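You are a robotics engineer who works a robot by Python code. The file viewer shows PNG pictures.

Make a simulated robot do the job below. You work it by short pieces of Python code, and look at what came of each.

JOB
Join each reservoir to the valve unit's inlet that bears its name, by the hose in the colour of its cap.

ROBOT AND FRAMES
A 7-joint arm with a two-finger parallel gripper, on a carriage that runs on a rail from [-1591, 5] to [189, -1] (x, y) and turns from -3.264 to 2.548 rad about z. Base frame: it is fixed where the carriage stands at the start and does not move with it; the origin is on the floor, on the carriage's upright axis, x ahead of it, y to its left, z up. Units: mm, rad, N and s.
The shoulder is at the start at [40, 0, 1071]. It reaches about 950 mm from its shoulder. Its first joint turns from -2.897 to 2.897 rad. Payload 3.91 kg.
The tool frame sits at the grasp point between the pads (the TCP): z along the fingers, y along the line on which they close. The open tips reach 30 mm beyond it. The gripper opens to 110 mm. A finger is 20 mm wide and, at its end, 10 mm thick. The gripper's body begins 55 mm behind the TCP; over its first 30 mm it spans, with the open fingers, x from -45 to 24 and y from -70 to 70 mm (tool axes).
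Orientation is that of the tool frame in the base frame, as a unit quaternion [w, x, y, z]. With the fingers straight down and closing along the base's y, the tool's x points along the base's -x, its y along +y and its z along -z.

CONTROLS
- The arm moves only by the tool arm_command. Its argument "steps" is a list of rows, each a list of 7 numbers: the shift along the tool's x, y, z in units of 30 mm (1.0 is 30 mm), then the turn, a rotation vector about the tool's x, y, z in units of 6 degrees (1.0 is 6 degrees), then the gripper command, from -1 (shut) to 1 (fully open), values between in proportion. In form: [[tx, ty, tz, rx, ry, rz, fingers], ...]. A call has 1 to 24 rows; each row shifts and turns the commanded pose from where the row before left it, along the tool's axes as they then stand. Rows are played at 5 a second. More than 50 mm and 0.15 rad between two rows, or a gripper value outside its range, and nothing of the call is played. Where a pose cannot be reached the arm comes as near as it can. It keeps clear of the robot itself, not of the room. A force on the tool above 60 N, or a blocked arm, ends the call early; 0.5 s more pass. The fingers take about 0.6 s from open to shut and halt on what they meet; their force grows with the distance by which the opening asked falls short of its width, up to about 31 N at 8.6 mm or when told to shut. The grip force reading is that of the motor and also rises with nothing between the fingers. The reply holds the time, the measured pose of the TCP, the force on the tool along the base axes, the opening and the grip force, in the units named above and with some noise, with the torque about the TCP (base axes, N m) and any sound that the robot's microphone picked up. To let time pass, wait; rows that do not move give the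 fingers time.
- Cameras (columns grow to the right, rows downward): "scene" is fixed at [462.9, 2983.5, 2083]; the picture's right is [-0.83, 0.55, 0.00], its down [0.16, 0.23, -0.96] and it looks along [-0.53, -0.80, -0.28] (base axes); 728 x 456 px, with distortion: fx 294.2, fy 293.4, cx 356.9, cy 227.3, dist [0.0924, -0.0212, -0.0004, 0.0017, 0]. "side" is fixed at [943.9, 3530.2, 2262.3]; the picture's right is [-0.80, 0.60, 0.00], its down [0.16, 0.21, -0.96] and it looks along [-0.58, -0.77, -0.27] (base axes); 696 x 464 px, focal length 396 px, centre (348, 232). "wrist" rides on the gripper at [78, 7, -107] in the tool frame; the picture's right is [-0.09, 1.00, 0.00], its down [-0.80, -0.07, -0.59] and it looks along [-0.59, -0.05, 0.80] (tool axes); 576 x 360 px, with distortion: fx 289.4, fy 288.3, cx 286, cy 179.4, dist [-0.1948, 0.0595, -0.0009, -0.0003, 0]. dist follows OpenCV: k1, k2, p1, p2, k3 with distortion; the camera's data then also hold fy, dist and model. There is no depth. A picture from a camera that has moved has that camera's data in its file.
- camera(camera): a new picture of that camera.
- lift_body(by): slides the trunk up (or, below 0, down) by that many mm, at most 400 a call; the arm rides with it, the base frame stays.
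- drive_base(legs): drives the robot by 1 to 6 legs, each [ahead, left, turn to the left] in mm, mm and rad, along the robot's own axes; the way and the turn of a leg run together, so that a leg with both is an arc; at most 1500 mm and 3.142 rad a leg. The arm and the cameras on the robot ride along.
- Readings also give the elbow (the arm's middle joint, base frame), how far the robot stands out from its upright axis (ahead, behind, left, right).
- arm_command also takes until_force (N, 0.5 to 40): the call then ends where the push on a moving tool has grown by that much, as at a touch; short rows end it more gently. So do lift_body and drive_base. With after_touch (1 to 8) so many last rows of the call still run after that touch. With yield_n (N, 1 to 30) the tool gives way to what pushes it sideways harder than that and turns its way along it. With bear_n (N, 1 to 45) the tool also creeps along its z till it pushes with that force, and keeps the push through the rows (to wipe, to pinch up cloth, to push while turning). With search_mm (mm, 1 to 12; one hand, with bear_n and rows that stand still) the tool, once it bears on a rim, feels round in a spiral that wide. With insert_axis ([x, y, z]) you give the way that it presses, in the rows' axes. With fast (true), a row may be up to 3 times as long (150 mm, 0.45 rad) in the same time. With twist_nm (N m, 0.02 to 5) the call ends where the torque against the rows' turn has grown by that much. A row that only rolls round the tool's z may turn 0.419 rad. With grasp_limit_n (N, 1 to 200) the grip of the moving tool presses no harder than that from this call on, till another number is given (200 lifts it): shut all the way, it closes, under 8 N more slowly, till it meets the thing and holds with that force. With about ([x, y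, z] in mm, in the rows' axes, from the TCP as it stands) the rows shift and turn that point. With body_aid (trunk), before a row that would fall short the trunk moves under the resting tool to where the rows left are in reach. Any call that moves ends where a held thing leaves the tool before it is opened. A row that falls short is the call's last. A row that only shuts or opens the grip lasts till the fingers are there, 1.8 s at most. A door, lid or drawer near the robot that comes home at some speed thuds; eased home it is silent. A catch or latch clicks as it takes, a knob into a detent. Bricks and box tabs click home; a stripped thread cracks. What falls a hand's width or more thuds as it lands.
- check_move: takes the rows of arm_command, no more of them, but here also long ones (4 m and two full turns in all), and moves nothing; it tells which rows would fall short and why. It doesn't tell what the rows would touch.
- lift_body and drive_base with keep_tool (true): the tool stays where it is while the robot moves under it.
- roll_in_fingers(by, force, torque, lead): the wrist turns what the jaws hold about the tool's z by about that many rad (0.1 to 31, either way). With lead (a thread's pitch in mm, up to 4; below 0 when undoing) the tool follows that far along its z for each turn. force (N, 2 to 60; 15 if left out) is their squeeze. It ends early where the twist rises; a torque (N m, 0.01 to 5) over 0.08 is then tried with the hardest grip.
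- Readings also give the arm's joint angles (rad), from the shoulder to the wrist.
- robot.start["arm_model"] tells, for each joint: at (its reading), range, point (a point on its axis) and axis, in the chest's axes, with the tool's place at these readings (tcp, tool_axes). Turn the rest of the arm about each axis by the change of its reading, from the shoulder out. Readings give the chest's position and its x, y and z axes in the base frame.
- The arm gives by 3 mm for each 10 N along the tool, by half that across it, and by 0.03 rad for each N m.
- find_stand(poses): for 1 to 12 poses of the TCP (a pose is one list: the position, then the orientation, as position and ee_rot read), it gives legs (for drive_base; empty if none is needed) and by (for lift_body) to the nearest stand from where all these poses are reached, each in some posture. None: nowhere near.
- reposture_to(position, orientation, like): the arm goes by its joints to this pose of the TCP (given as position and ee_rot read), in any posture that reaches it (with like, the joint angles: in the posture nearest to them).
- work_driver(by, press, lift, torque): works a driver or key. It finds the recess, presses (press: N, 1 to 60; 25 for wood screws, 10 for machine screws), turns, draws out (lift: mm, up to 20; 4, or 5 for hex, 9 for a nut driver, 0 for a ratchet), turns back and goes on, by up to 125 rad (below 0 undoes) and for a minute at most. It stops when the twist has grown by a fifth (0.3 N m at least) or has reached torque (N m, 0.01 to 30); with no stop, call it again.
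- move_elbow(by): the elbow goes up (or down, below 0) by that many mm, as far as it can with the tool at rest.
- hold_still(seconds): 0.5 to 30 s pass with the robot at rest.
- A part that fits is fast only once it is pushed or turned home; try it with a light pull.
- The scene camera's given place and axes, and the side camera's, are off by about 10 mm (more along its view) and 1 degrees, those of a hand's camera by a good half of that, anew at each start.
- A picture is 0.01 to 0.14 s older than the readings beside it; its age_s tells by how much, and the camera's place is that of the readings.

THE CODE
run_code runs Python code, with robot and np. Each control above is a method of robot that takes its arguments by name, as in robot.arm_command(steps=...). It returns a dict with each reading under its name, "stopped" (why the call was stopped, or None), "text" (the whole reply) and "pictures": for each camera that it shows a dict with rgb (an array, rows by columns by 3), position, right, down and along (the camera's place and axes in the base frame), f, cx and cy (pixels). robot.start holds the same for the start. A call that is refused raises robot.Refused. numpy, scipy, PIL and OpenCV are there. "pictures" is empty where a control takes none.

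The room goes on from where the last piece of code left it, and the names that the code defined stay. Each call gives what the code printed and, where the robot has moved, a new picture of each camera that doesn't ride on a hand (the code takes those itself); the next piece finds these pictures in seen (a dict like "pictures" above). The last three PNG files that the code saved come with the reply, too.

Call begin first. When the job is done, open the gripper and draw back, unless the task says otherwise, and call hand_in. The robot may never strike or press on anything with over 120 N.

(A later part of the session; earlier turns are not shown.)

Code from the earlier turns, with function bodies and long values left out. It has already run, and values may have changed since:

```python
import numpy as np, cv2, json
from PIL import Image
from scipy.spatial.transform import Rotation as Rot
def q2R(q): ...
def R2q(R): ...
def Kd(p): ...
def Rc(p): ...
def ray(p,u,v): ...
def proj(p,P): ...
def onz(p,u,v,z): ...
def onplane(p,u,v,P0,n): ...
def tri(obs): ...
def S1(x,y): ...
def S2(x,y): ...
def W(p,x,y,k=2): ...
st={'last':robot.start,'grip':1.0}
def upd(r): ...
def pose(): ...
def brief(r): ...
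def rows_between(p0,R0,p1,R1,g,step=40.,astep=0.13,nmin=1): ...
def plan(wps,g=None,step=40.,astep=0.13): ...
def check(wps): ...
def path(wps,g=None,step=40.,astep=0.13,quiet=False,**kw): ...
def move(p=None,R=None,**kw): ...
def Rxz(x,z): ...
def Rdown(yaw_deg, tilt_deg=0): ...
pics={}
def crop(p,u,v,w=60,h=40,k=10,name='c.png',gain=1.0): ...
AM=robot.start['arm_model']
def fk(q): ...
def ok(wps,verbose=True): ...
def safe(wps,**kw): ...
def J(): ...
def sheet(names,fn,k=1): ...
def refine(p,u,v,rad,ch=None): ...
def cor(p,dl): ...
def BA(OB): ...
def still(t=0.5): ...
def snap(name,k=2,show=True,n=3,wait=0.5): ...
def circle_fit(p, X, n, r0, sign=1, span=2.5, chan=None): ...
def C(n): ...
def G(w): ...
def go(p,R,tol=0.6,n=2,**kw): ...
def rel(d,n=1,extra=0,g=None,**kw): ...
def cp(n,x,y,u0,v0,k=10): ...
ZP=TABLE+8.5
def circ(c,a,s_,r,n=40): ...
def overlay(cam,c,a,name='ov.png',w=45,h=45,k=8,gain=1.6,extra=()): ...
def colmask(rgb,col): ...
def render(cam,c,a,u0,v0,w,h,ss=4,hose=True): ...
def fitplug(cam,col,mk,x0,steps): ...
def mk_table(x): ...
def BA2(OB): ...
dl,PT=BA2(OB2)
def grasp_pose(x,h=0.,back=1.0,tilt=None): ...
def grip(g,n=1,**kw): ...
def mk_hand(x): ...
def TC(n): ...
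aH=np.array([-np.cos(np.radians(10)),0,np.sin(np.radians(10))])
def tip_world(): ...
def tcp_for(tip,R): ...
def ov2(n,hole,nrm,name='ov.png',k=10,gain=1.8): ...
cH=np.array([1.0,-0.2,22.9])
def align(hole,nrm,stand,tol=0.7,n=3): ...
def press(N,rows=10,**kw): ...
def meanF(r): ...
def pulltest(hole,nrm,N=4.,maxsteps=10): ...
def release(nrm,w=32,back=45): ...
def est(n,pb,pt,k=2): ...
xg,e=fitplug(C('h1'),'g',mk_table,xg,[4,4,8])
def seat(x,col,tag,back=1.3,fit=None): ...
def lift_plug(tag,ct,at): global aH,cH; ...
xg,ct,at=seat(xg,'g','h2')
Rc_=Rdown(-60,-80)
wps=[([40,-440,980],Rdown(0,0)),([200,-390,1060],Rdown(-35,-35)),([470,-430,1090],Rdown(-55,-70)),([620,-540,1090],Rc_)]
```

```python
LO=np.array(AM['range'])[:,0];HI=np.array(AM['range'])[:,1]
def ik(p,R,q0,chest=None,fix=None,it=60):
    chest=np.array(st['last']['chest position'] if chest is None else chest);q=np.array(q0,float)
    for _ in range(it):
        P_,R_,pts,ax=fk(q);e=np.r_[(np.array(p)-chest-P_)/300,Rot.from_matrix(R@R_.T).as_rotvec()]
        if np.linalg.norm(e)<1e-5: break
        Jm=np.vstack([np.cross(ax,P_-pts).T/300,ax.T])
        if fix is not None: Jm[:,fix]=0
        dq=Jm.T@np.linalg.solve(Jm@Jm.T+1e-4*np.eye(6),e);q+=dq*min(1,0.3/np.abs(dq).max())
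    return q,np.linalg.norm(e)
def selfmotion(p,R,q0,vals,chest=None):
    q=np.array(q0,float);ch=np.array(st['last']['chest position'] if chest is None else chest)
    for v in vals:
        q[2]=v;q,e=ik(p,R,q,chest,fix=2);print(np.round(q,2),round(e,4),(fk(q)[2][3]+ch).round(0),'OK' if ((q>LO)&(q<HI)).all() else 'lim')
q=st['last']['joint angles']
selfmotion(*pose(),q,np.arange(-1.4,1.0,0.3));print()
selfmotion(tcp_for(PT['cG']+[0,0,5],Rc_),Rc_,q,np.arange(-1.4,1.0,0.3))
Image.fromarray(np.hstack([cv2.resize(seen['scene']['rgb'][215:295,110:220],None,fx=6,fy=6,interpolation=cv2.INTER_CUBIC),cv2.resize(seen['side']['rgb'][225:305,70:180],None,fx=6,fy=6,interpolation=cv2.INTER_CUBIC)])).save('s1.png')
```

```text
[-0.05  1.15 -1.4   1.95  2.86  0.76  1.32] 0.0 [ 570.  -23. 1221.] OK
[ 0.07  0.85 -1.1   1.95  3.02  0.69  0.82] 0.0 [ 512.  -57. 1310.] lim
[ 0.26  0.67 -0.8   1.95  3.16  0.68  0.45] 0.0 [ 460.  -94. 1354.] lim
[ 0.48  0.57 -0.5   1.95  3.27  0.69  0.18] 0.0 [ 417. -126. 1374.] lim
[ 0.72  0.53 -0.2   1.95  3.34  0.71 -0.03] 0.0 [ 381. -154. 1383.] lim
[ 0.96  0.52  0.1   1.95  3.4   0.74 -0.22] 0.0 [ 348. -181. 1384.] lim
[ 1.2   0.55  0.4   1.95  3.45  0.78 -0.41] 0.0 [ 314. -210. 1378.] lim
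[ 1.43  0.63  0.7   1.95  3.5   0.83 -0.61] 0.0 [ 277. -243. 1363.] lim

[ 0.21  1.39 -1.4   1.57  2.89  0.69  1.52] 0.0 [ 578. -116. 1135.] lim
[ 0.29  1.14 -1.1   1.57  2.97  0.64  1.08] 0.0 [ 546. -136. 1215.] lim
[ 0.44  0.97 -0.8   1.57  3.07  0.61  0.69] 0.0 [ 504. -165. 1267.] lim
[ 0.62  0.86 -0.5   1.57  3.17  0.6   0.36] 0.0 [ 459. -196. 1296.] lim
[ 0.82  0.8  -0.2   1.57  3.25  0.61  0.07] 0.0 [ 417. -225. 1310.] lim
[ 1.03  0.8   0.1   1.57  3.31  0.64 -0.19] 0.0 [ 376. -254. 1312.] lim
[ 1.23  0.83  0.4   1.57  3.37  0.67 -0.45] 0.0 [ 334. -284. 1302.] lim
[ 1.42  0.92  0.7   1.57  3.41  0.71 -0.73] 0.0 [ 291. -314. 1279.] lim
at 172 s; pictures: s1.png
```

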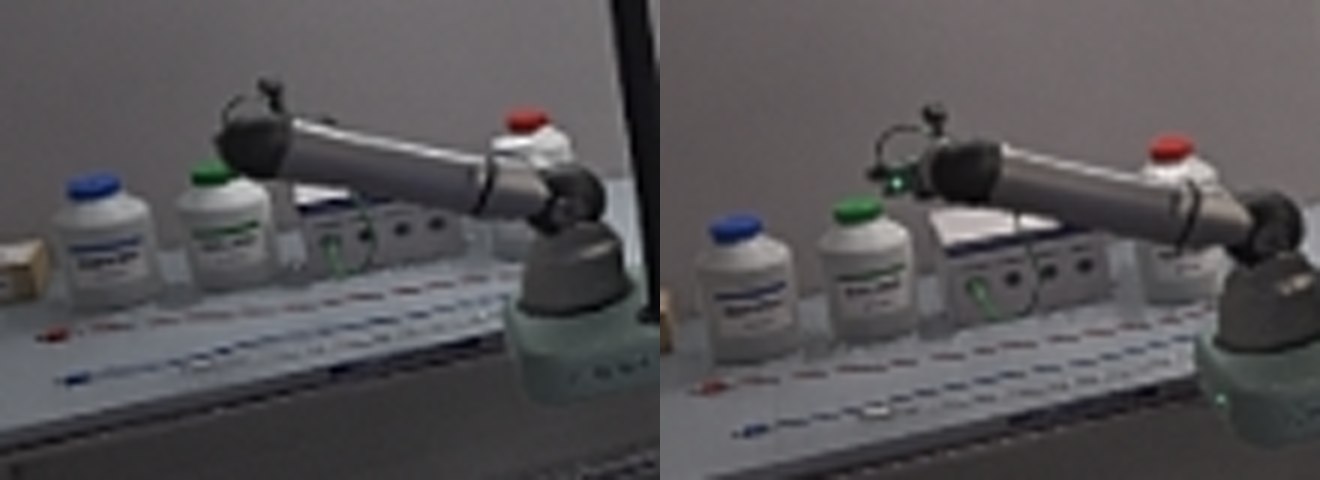

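```python
qs,e=ik(tcp_for(PT['cG']+[0,0,5],Rc_),Rc_,[1.23,0.83,0.4,1.57,0.23,-0.67,2.69],fix=2);print(qs,e)
safe([([600,-520,1140],Rdown(-58,-72))]);J()
pt_=np.array([610,-550,1150.]);Rt_=Rdown(-58,-72)
ql,e=ik(pt_,Rt_,[1.23,0.6,0.45,1.8,0.4,-0.5,2.5],fix=2);print(ql,e)
q0=np.array(st['last']['joint angles'])
for t in np.linspace(0,1,7):
    P_,R_,pts,_=fk(q0+(ql-q0)*t);print((P_+st['last']['chest position']).round(0),R_[:,2].round(2),R_[:,0].round(2))
```

```text
[ 1.23   0.834  0.4    1.574  0.226 -0.666  2.688] 3.102954993322432e-08
pos [ 601.2 -517.4 1138.1] F [ 0.1 -0.5 -0.4] T [-0.02 -0.03  0.02] w 15.1 gf 30.9 stop None
q [-0.106, 0.883, -1.429, 1.991, 2.494, 0.663, 1.368] elbow [518.6, -8.2, 1311.0] chest [179.8, -2.3, 1073.5]
[ 1.292  0.412  0.45   1.879  0.45  -0.43   2.601] 5.735091828042511e-07
[ 603. -519. 1139.] [ 0.5  -0.81 -0.3 ] [ 0.16 -0.26  0.95]
[ 560. -528. 1015.] [ 0.35 -0.7  -0.62] [ 0.24 -0.57  0.79]
[ 534. -518.  946.] [ 0.25 -0.58 -0.78] [ 0.28 -0.72  0.63]
[ 530. -514.  929.] [ 0.21 -0.54 -0.82] [ 0.31 -0.75  0.58]
[ 547. -526.  959.] [ 0.25 -0.6  -0.76] [ 0.32 -0.69  0.65]
[ 576. -545. 1034.] [ 0.36 -0.72 -0.6 ] [ 0.28 -0.52  0.8 ]
[ 610. -550. 1150.] [ 0.5  -0.81 -0.31] [ 0.16 -0.26  0.95]
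at 173 s; pictures: scene, side
```

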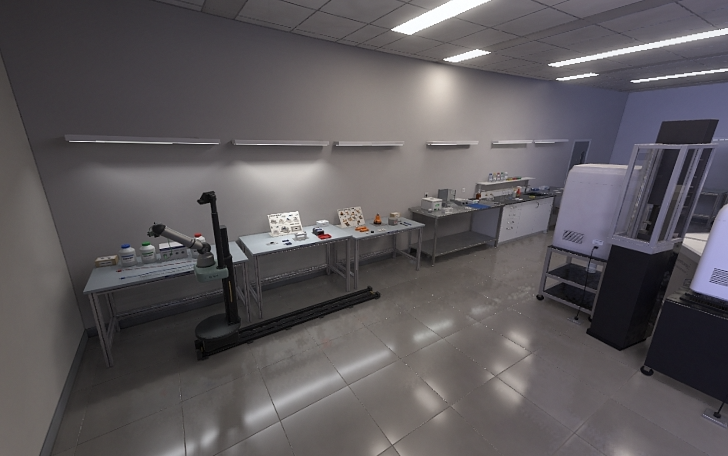

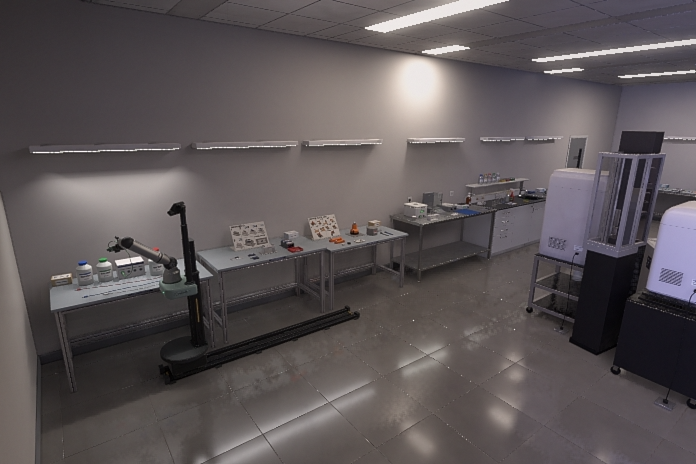

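```python
def posture_path(ql,pt,n=4,run=False):
    q0=np.array(st['last']['joint angles']);p0,_=pose();ch=np.array(st['last']['chest position']);qs=[q0]
    for t in np.linspace(0,1,n+1)[1:]:
        q=q0+(ql-q0)*t;tgt=p0+(pt-p0)*t-ch
        for _ in range(40):
            P_,R_,pts,ax=fk(q);Jm=np.cross(ax,P_-pts).T[:,[0,1,3]];dq=np.linalg.solve(Jm,tgt-P_);q[[0,1,3]]+=dq*min(1,.2/max(1e-9,np.abs(dq).max()))
        qs.append(q.copy())
    zmin=1e9
    for a_,b_ in zip(qs[:-1],qs[1:]):
        m=fk((a_+b_)/2);e_=fk(b_);zmin=min(zmin,m[0][2]+ch[2])
        print(b_.round(2),'mid',(m[0]+ch).round(0),'z',e_[1][:,2].round(2),'x',e_[1][:,0].round(2),'elbow',(e_[2][3]+ch).round(0))
    if run and zmin>min(p0[2],pt[2])-40:
        for q in qs[1:]:
            P_,R_,_,_=fk(q)
            r=upd(robot.reposture_to(position=[float(v) for v in P_+ch],orientation=R2q(R_),like=[float(v) for v in q]));brief(r);J()
            if r['stopped']: break
posture_path(ql,pt_,4,run=True)
snap('h4')
```

```text
[ 0.2   0.48 -0.96  1.87  1.98  0.39  1.68] mid [ 599. -527. 1114.] z [ 0.54 -0.68 -0.49] x [ 0.07 -0.55  0.83] elbow [ 406.  -72. 1400.]
[ 0.54  0.37 -0.49  1.8   1.47  0.12  1.98] mid [ 603. -528. 1129.] z [ 0.47 -0.69 -0.55] x [ 0.15 -0.55  0.82] elbow [ 357. -105. 1415.]
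[ 0.89  0.35 -0.02  1.81  0.96 -0.16  2.29] mid [ 603. -538. 1135.] z [ 0.43 -0.76 -0.48] x [ 0.21 -0.43  0.88] elbow [ 325. -133. 1417.]
[ 1.29  0.41  0.45  1.88  0.45 -0.43  2.6 ] mid [ 605. -549. 1139.] z [ 0.5  -0.81 -0.31] x [ 0.16 -0.26  0.95] elbow [ 286. -174. 1408.]
pos [ 602.6 -525.5 1141.6] F [-0.2  0.3  0.3] T [-0.02 -0.01  0.02] w 15.1 gf 30.8 stop None
q [0.218, 0.471, -0.932, 1.862, 1.967, 0.374, 1.677] elbow [402.3, -75.2, 1401.4] chest [179.4, -0.9, 1070.8]
pos [ 605.  -533.2 1144.4] F [ 0.3 -0.2 -1. ] T [-0.01 -0.05 -0.02] w 15.1 gf 31.3 stop None
q [0.51, 0.38, -0.525, 1.792, 1.433, 0.131, 2.032] elbow [360.1, -102.0, 1413.2] chest [179.4, -0.8, 1071.0]
pos [ 608.4 -541.4 1147.3] F [ 0.  -0.2 -0.9] T [ 0.01  0.02 -0.01] w 15.1 gf 31.2 stop None
q [0.85, 0.356, -0.066, 1.805, 0.967, -0.14, 2.3] elbow [329.8, -129.4, 1415.0] chest [179.4, -0.8, 1071.2]
pos [ 608.6 -549.8 1149.7] F [-0.8 -0.7 -0.8] T [ 0.    0.   -0.02] w 15.1 gf 31.0 stop None
q [1.281, 0.412, 0.44, 1.871, 0.454, -0.424, 2.597] elbow [283.3, -168.9, 1405.9] chest [179.0, -1.2, 1071.9]
at 180 s; pictures: scene, side, h4.png
```

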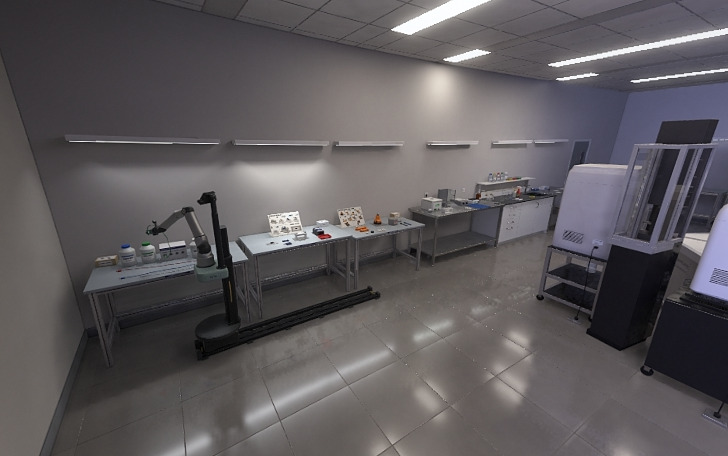

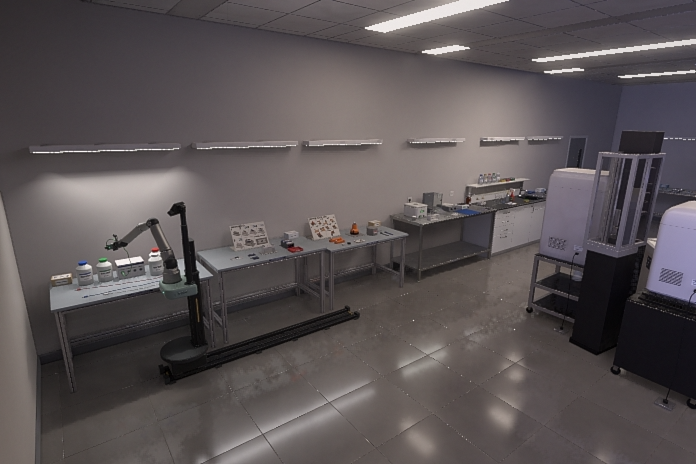

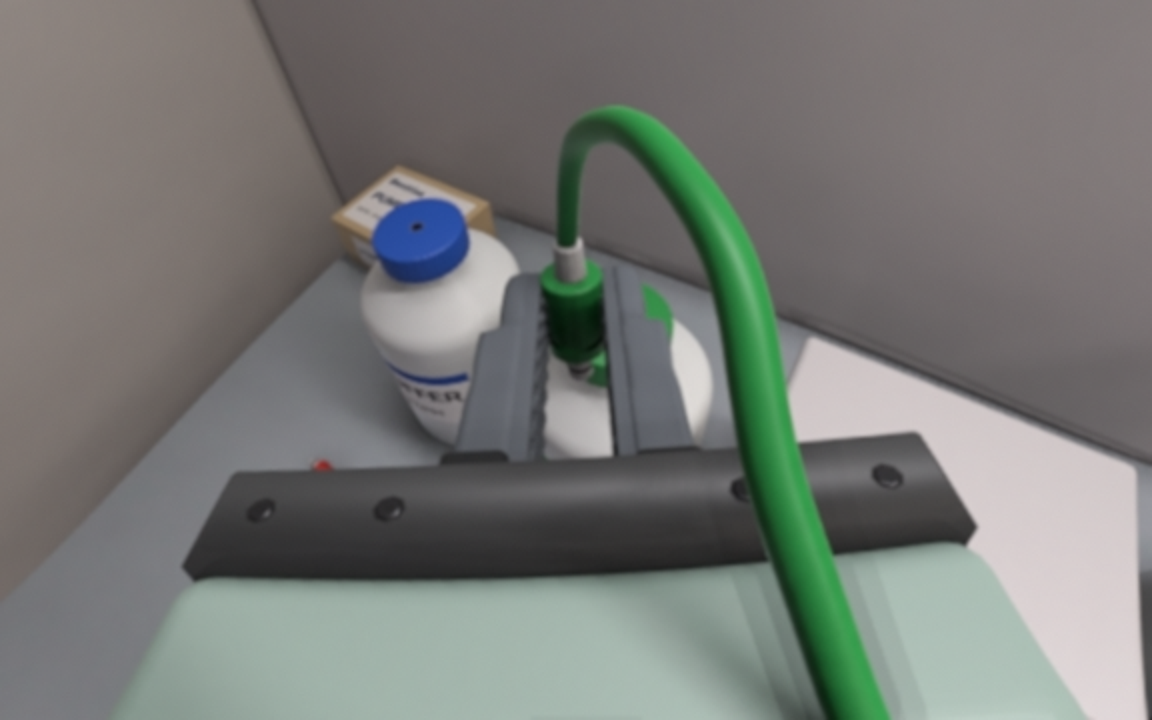

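```python
def Rplug(axis,yaw):
    # tool orientation that puts the held plug's axis straight down, fingers pointing along yaw
    return Rdown(yaw,np.degrees(np.arcsin(aH[2]))-90)
Rc_=Rplug(None,-58);print(Rc_@aH)
safe([(tcp_for(PT['cG']+[0,0,50],Rc_),Rc_)],step=20,astep=.06);J()
go(tcp_for(PT['cG']+[0,0,14],Rc_),Rc_,step=8,until_force=5,n=1);J()
snap('h5',show=False);print('tip-hole',tip_world()-PT['cG']);ov2('h5',PT['cG'],[0,0,1],k=8,gain=1.3)
```

```text
[ 0. -0. -1.]
pos [ 651.2 -647.3 1092.2] F [0.6 0.2 0.5] T [ 0.01 -0.01 -0.03] w 15.1 gf 31.4 stop None
q [1.29, 0.773, 0.476, 1.562, 0.239, -0.576, 2.635] elbow [315.4, -274.4, 1320.7] chest [179.0, -1.0, 1071.9]
q [1.302, 0.836, 0.49, 1.578, 0.171, -0.644, 2.655] elbow [315.2, -288.3, 1302.2] chest [179.1, -1.0, 1071.9]
tip-hole [ 1.576  2.051 14.394]
crop origin 249 126
at 185 s; pictures: scene, side, ov.png
```

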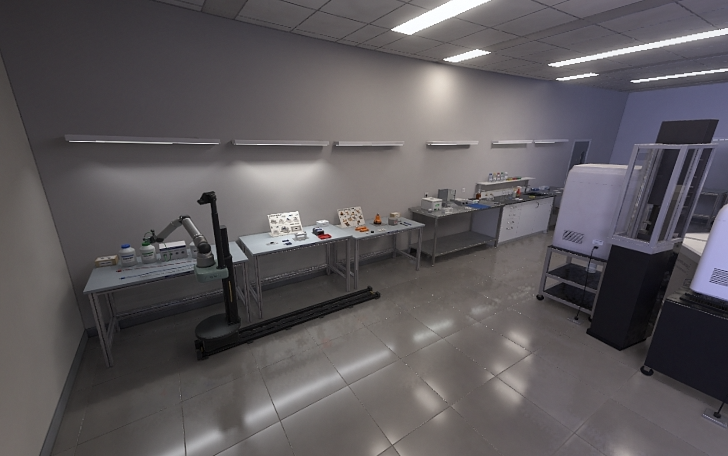

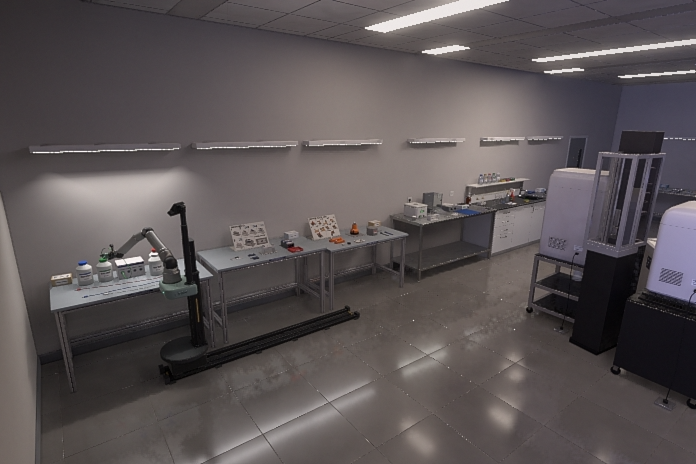

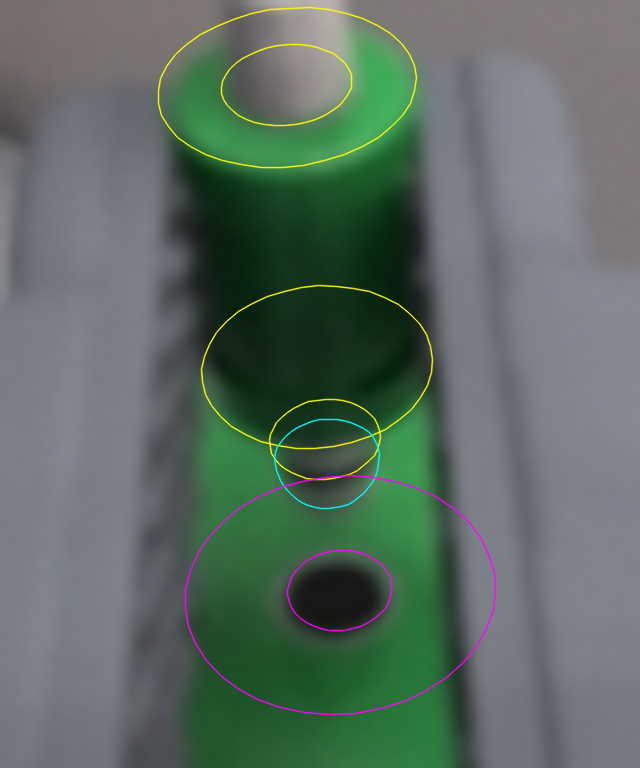

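```python
def see_hole(n,hole,nrm,rad=8):
    cam=C(n);u,v=proj(cam,hole)[0];u2,v2=refine(pics[n],u,v,rad)
    X=onplane(cam,u2,v2,hole,nrm);print('hole seen - expected',X-hole);return X
cH=cH+[-0.3,0,0]
hG=see_hole('h5',PT['cG'],[0,0,1])
align(hG,[0,0,1],4)
r=rel([0,0,-20],n=14,until_force=6);brief(r);r=still();brief(r);print('tip-hole',tip_world()-hG)
snap('h6',show=False);ov2('h6',hG,[0,0,1],k=6,gain=1.3)
```

```text
hole seen - expected [-0.263  0.916  0.   ]
tip-hole [0.878 0.664 2.694]
pos [ 651.9 -646.5 1042.6] F [ 0.4 -1.1  0.6] T [ 0.01 -0.02  0.05] w 15.1 gf 31.0 stop stopped in row 5: the force on the tool changed by as much as was asked; the commanded pose now lies on the row's line, as far along as the tool got
pos [ 652.  -646.5 1042.7] F [ 0.6 -1.   0.8] T [-0.09 -0.04 -0.01] w 15.1 gf 30.9 stop None
   > mean force: [0.3, -0.29, 1.27]
tip-hole [2.104 0.345 1.795]
crop origin 249 127
at 191 s; pictures: scene, side, ov.png
```

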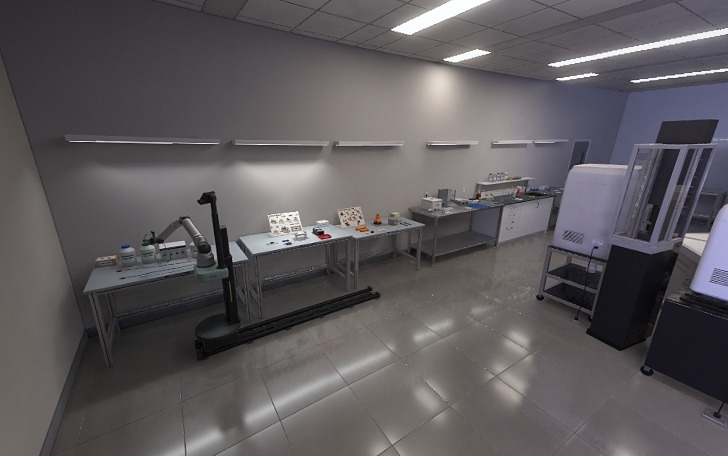

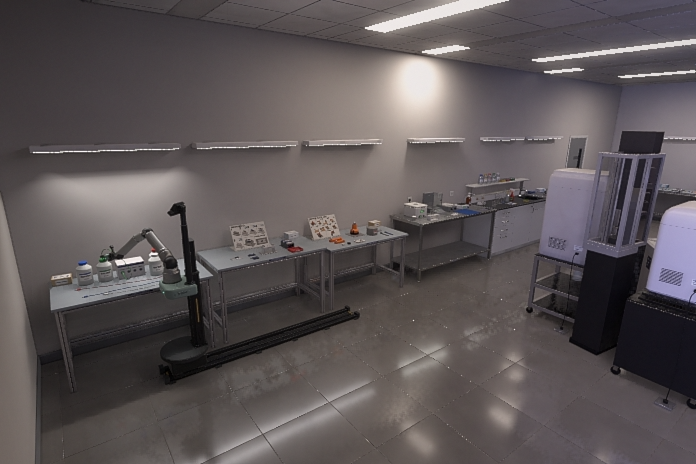

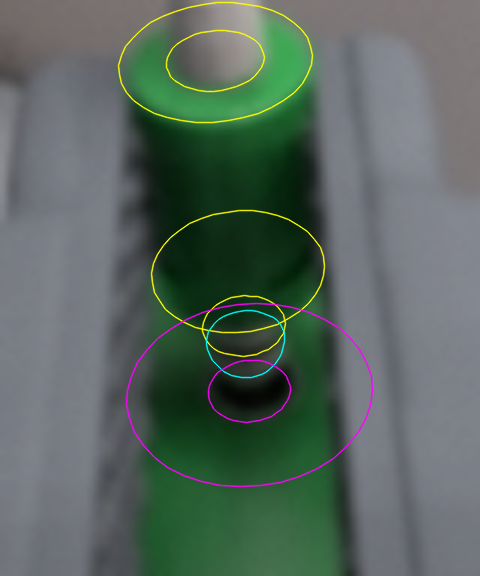

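```python
hv=np.array([np.cos(np.radians(-58)),np.sin(np.radians(-58)),0])
rel(np.array([-1.6,-0.3,2.5])-hv*1.5,n=2);still();print('tip-hole',tip_world()-hG)
r=press(15,10,search_mm=5);print(r['text']);print('tip-hole',tip_world()-hG)
snap('h7',show=False);ov2('h7',hG,[0,0,1],k=6,gain=1.3)
```

```text
tip-hole [-0.816  0.413  6.505]
clock: 196.9
position: [648.8, -643.3, 1028.0]
ee_rot: [0.317, 0.653, -0.355, 0.589]
wrist_force: [-2.6, 1.9, 3.0]
mean force: [0.25, 1.32, 6.33]
ft_torque: [0.01, 0.01, -0.01]
grip_width: 15.1
grasp_force: 31.0
joint angles: [1.333, 0.909, 0.522, 1.597, 0.054, -0.766, 2.704]
elbow: [312.4, -308.6, 1280.1]
joints allow a turn about the tool's z of: [2.094, -6.283]
the tool went since the first touch: [-1.0, 1.0, -7.3]
trunk travel left (down, up): [-517.0, 73.0]
robot x, y, heading: [177.0, -4.6, -0.004]
stands out: [503.0, 1980.0, 223.0, 678.0]
chest position: [178.9, -0.8, 1071.6]
chest axes: [[1.0, -0.0015, 0.0002], [0.0015, 1.0, -0.0003], [-0.0002, 0.0003, 1.0]]
heard: snap
stopped in row 10: it sank and bears again, or is held from two sides; the commanded pose is now the measured one
tip-hole [  0.264   2.221 -11.434]
crop origin 249 127
at 198 s; pictures: scene, side, ov.png
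```

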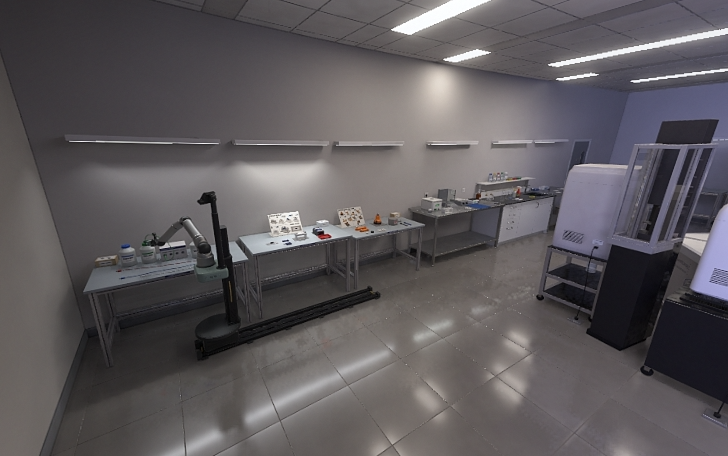

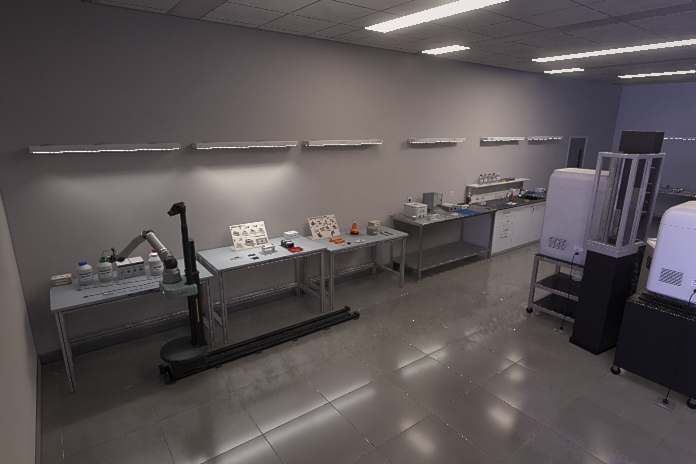

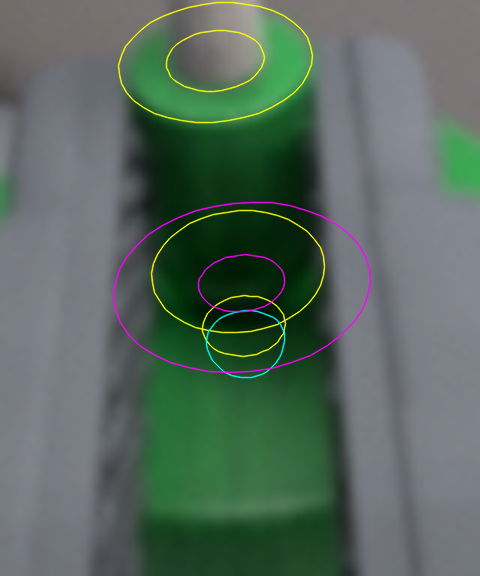

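```python
r=press(15,8,yield_n=3);brief(r);print('tip-hole',tip_world()-hG)
hG2=hG+[0,0,3]
print(pulltest(hG2,[0,0,1],N=3));brief(st['last'])
```

```text
pos [ 648.7 -643.1 1027.6] F [-3.1  3.7 15.7] T [-0.09 -0.03 -0.01] w 15.1 gf 30.6 stop None
   > mean force: [-1.46, 2.48, 12.61]
tip-hole [  0.4     2.023 -11.437]
pull (force, depth): [(15.5, -14.5), (12.8, -14.4), (9.0, -14.5), (7.0, -14.5), (5.5, -14.5), (2.6, -14.6), (2.5, -14.5), (0.5, -14.5), (0.2, -14.5), (-1.5, -14.5)]
False
pos [ 649.1 -643.7 1028.2] F [-1.8  3.3 -3.4] T [ 0.11  0.07 -0.01] w 15.1 gf 31.0 stop None
at 210 s; pictures: scene, side
```

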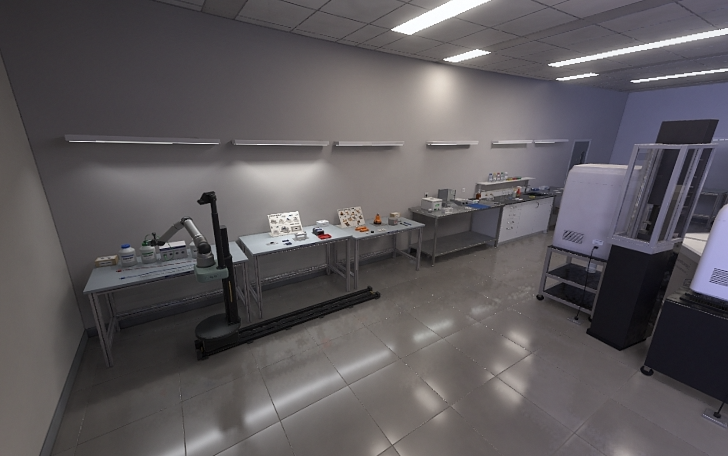

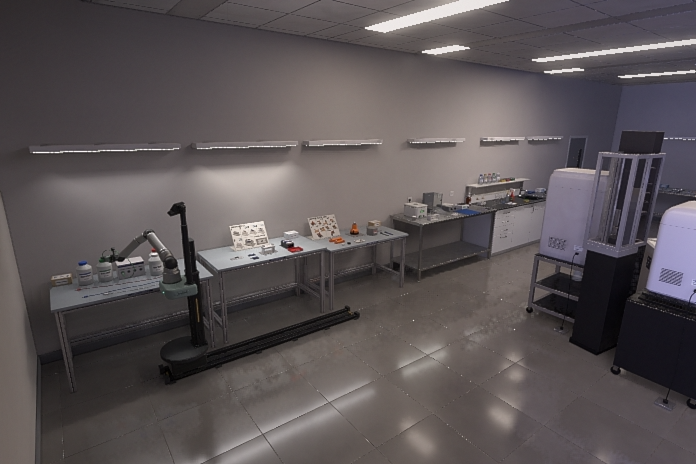

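```python
print(pulltest(hG2,[0,0,1],N=4,maxsteps=5))
release([0,0,1],w=36,back=60)
snap('h8')
```

```text
pull (force, depth): [(-3.0, -14.5), (-4.1, -15.0)]
True
pos [ 648.8 -644.  1027.7] F [-0.5  0.2  0.2] T [0.01 0.   0.02] w 36.4 gf 0.0 stop None
   > mean force: [-0.23, -0.19, -0.32]
pos [ 616.5 -595.7 1043.6] F [-0.3 -0.2  0.5] T [ 0.02 -0.02  0.01] w 36.4 gf 0.1 stop None
at 217 s; pictures: scene, side, h8.png
```

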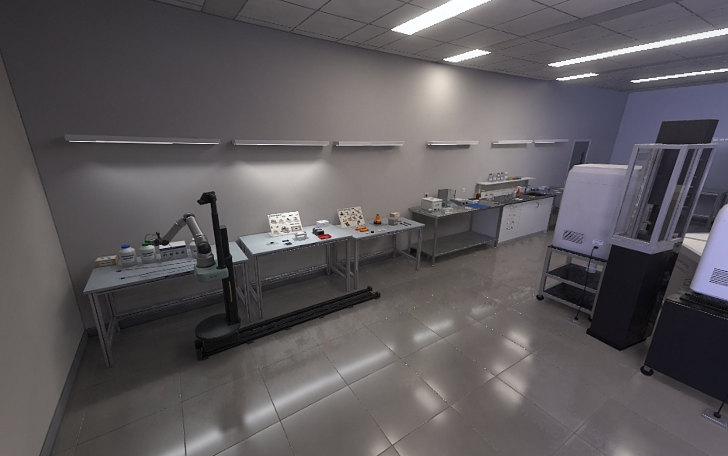

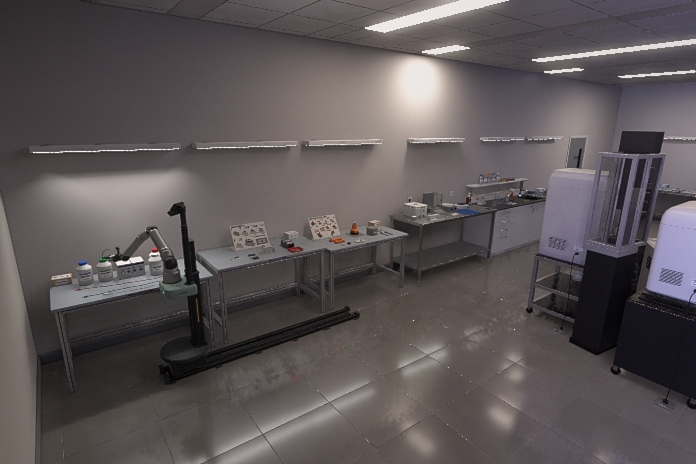

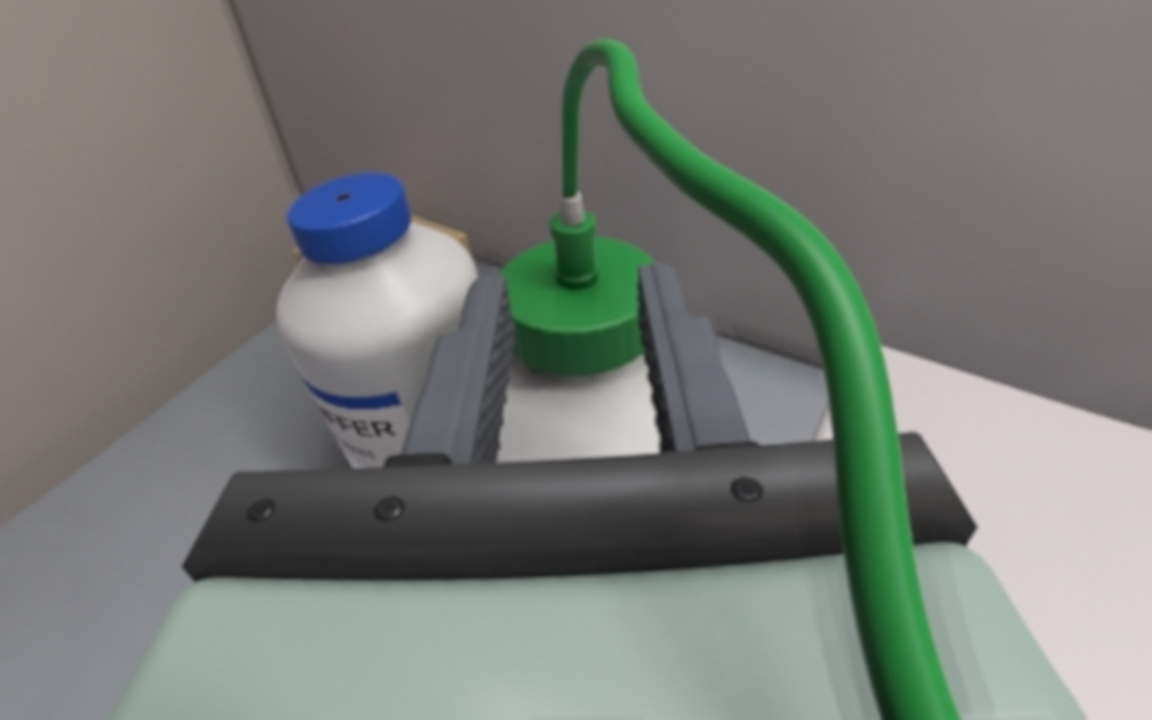

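```python
r=path([([670,-550,1035],None)],step=10,until_force=4);snap('h9',show=False)
r=path([([720,-490,1020],None)],step=10,until_force=4);snap('h10',show=False);J()
sheet(['h9','h10'],'sh.png')
def fixedzoom():
    a_=robot.camera(camera='scene')['pictures']['scene']['rgb'];b_=robot.camera(camera='side')['pictures']['side']['rgb']
    Image.fromarray(np.hstack([cv2.resize(a_[215:295,110:220],None,fx=6,fy=6,interpolation=cv2.INTER_CUBIC),cv2.resize(b_[225:305,70:180],None,fx=6,fy=6,interpolation=cv2.INTER_CUBIC)])).save('s1.png')
fixedzoom()
```

```text
pos [ 670.5 -547.6 1033.5] F [-0.1  0.1 -0.3] T [-0.01 -0.02  0.  ] w 36.4 gf 0.1 stop None
pos [ 719.7 -491.6 1021.7] F [-0.8 -0.1 -0.3] T [-0.03  0.    0.  ] w 36.4 gf 0.1 stop None
q [1.173, 0.85, 0.644, 1.854, 0.339, -1.075, 2.519] elbow [356.1, -273.9, 1299.9] chest [179.6, -1.1, 1071.0]
at 225 s; pictures: scene, side, sh.png, s1.png
```

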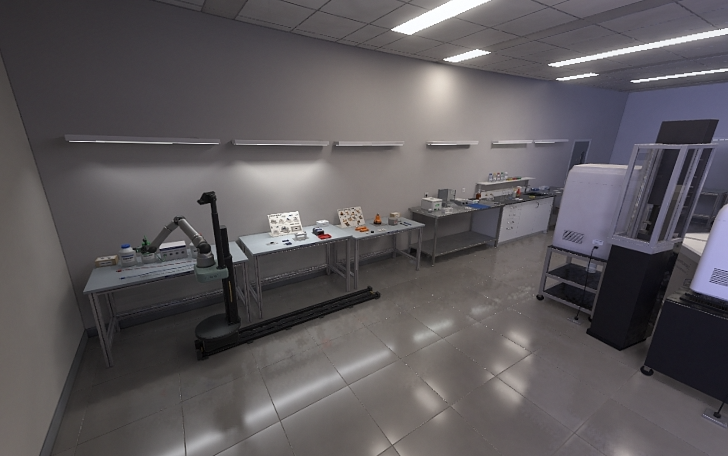

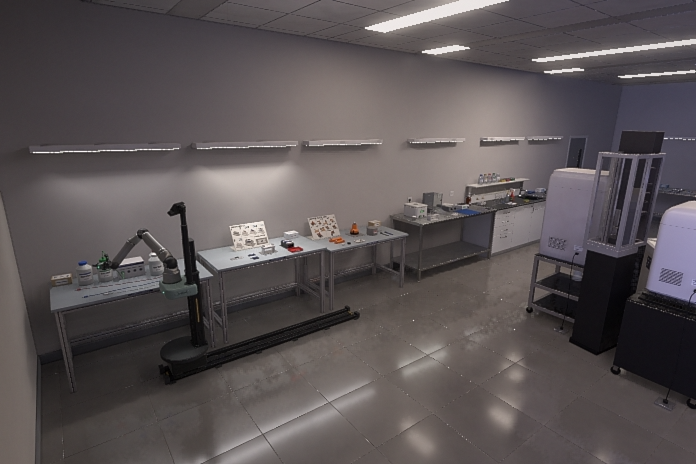

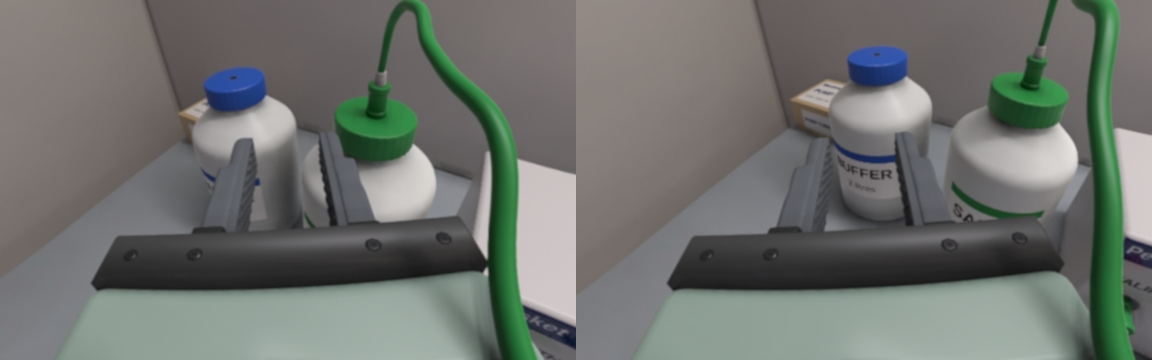

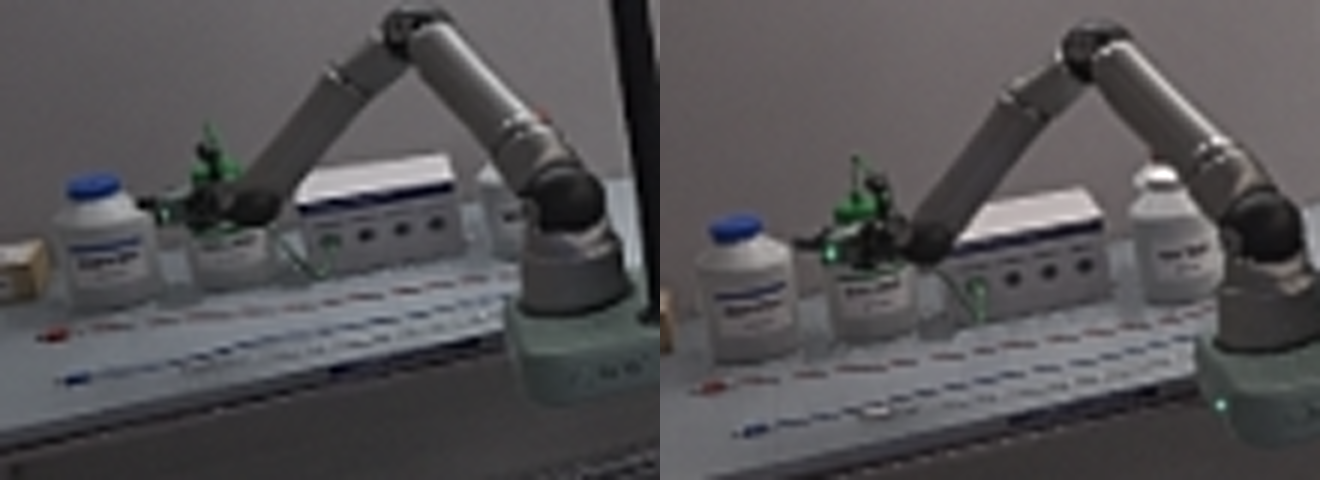

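```python
def roll(R,deg): return R@Rot.from_rotvec([0,0,np.radians(deg)]).as_matrix()
pp,RR=pose();B=pp-90*RR[:,2]
R1=Rdown(-15,-80);R2=roll(Rdown(-5,-80),45)
r=safe([(B+90*R1[:,2],R1)],step=10,astep=0.06,until_force=4);snap('h11',show=False);J()
r=safe([(B+90*R2[:,2],R2)],step=10,astep=0.06,until_force=4);snap('h12',show=False);J()
sheet(['h11','h12'],'sh.png');fixedzoom()
```

```text
pos [ 759.3 -438.2 1015. ] F [1.4 0.9 0.3] T [-0.01  0.    0.03] w 36.4 gf 0.2 stop None
q [1.581, 1.107, 1.068, 1.806, -0.571, -0.442, 2.637] elbow [247.4, -350.1, 1223.4] chest [179.6, -1.1, 1071.1]
pos [ 756.5 -427.1 1017.3] F [-0.2  0.3  0.3] T [-0.03  0.03  0.04] w 36.4 gf 0.1 stop None
q [1.714, 1.422, 1.389, 1.765, -0.164, -0.113, 2.655] elbow [202.2, -380.1, 1120.7] chest [179.6, -1.1, 1070.5]
at 232 s; pictures: scene, side, sh.png, s1.png
```

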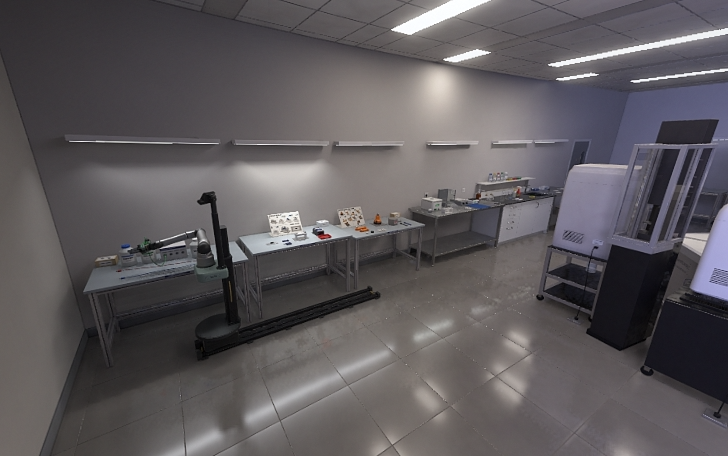

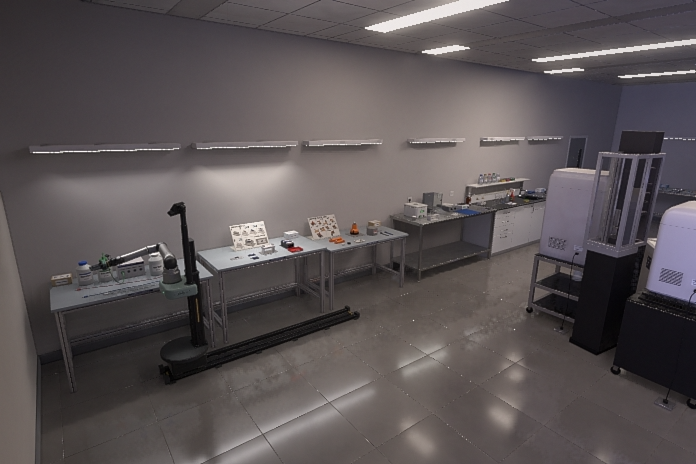

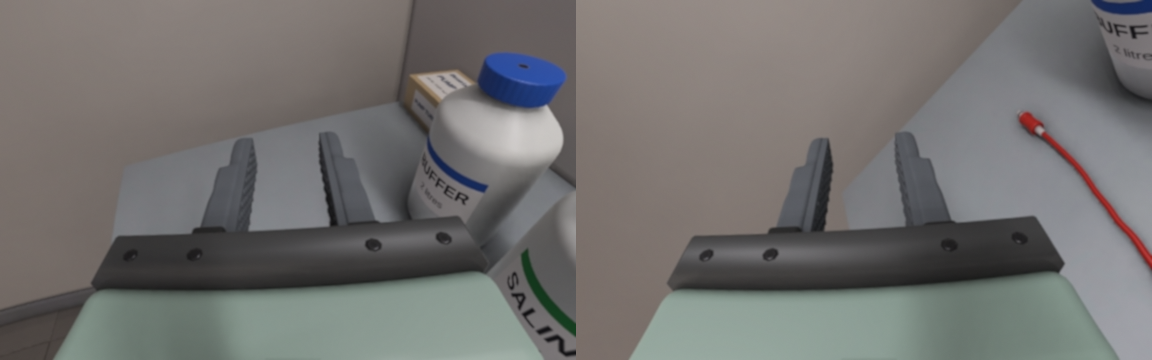

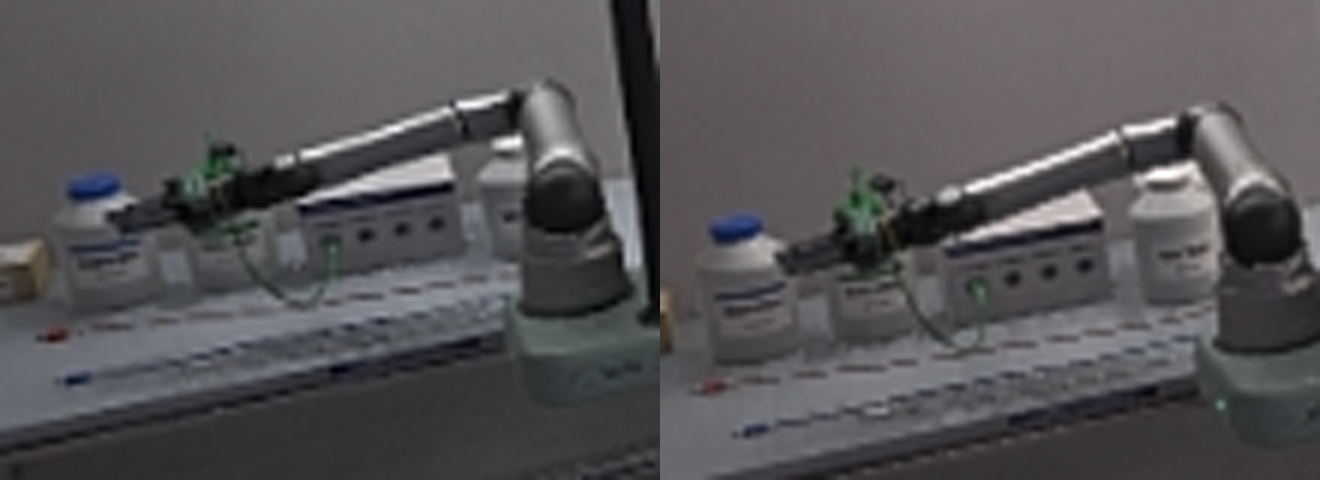

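```python
r=safe([([750,-360,1030],roll(Rdown(-5,-80),30))],step=12,astep=0.06,until_force=4);J()
r=safe([([720,-340,1080],Rdown(0,-50))],step=15,astep=0.08,until_force=4);J()
r=safe([([620,-330,1130],Rdown(45,-10)),([560,-340,1170],Rdown(90,-8))],g=1);J()
snap('h13')
```

```text
pos [ 750. -360. 1026.] F [0.5 0.8 0. ] T [0.03 0.01 0.02] w 36.4 gf 0.0 stop None
q [1.717, 1.328, 1.365, 1.96, -0.171, -0.291, 2.489] elbow [197.8, -374.2, 1156.7] chest [179.1, -0.9, 1071.5]
pos [ 721.2 -338.7 1082.8] F [-0.2  0.7  0.3] T [-0.03 -0.01  0.01] w 36.4 gf 0.0 stop None
q [1.607, 0.672, 1.141, 1.864, -0.113, 0.251, 2.44] elbow [242.3, -250.6, 1360.8] chest [179.2, -0.8, 1071.6]
pos [ 558.8 -340.6 1169.5] F [ 0.  -0.9 -0.6] T [0.04 0.03 0.02] w 109.7 gf 0.0 stop None
q [1.721, 0.665, 1.417, 1.536, -0.518, 1.545, 1.264] elbow [218.7, -243.4, 1364.5] chest [178.9, -1.8, 1071.8]
at 243 s; pictures: scene, side, h13.png
```

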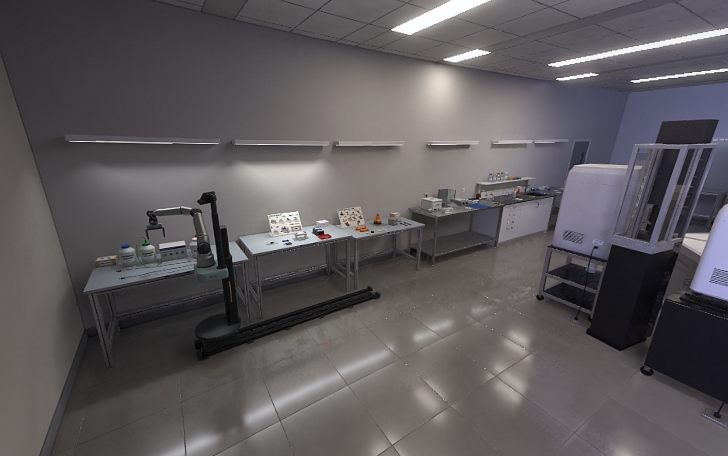

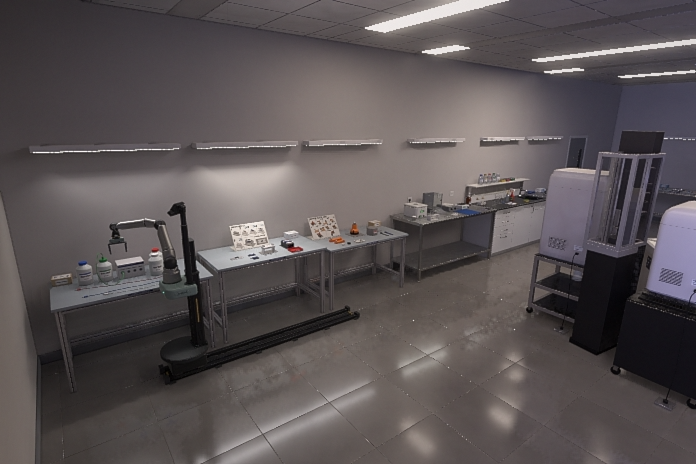

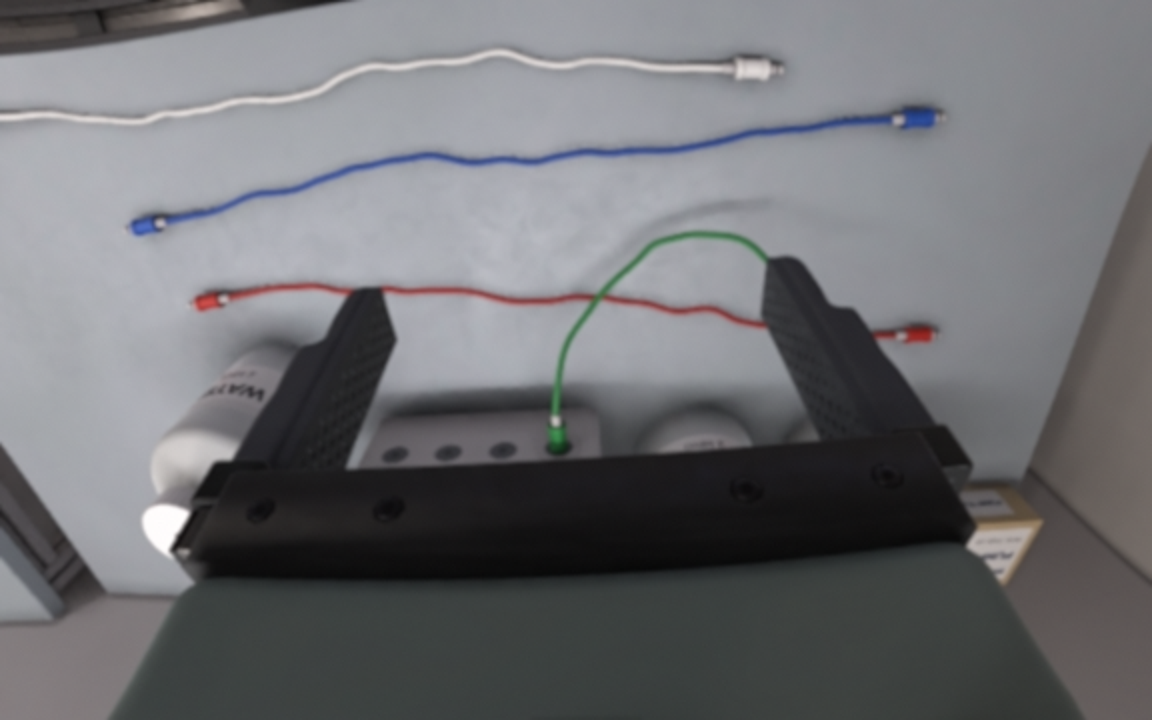

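```python
r=safe([([660,-440,1220],Rdown(90,5))]);snap('h14')
r=safe([([740,-400,1180],Rdown(130,0)),([780,-450,1130],Rdown(170,-10))]);snap('h15');J()
```

```text
pos [ 658.3 -440.4 1217.7] F [-1.  -0.1 -0.2] T [ 0.02 -0.02  0.  ] w 109.7 gf 0.1 stop None
CHECK: would fall short: row 3, 4 (row 3: joint 6 at its end (1 is at the shoulder); short by 22.0 mm and 0.175 rad; no clear posture reaches the last pose from here; with body_aid the robot looks for a place from which the rows are in reach)
Traceback (most recent call last):
  File "code44", line 3, in <module>
    r=safe([([740,-400,1180],Rdown(130,0)),([780,-450,1130],Rdown(170,-10))]);snap('h15');J()
  File "code9", line 8, in safe
    if not ok(wps): raise RuntimeError('not in reach')
                    ^^^^^^^^^^^^^^^^^^^^^^^^^^^^^^^^^^
RuntimeError: not in reach
at 244 s; pictures: scene, side, h14.png
```

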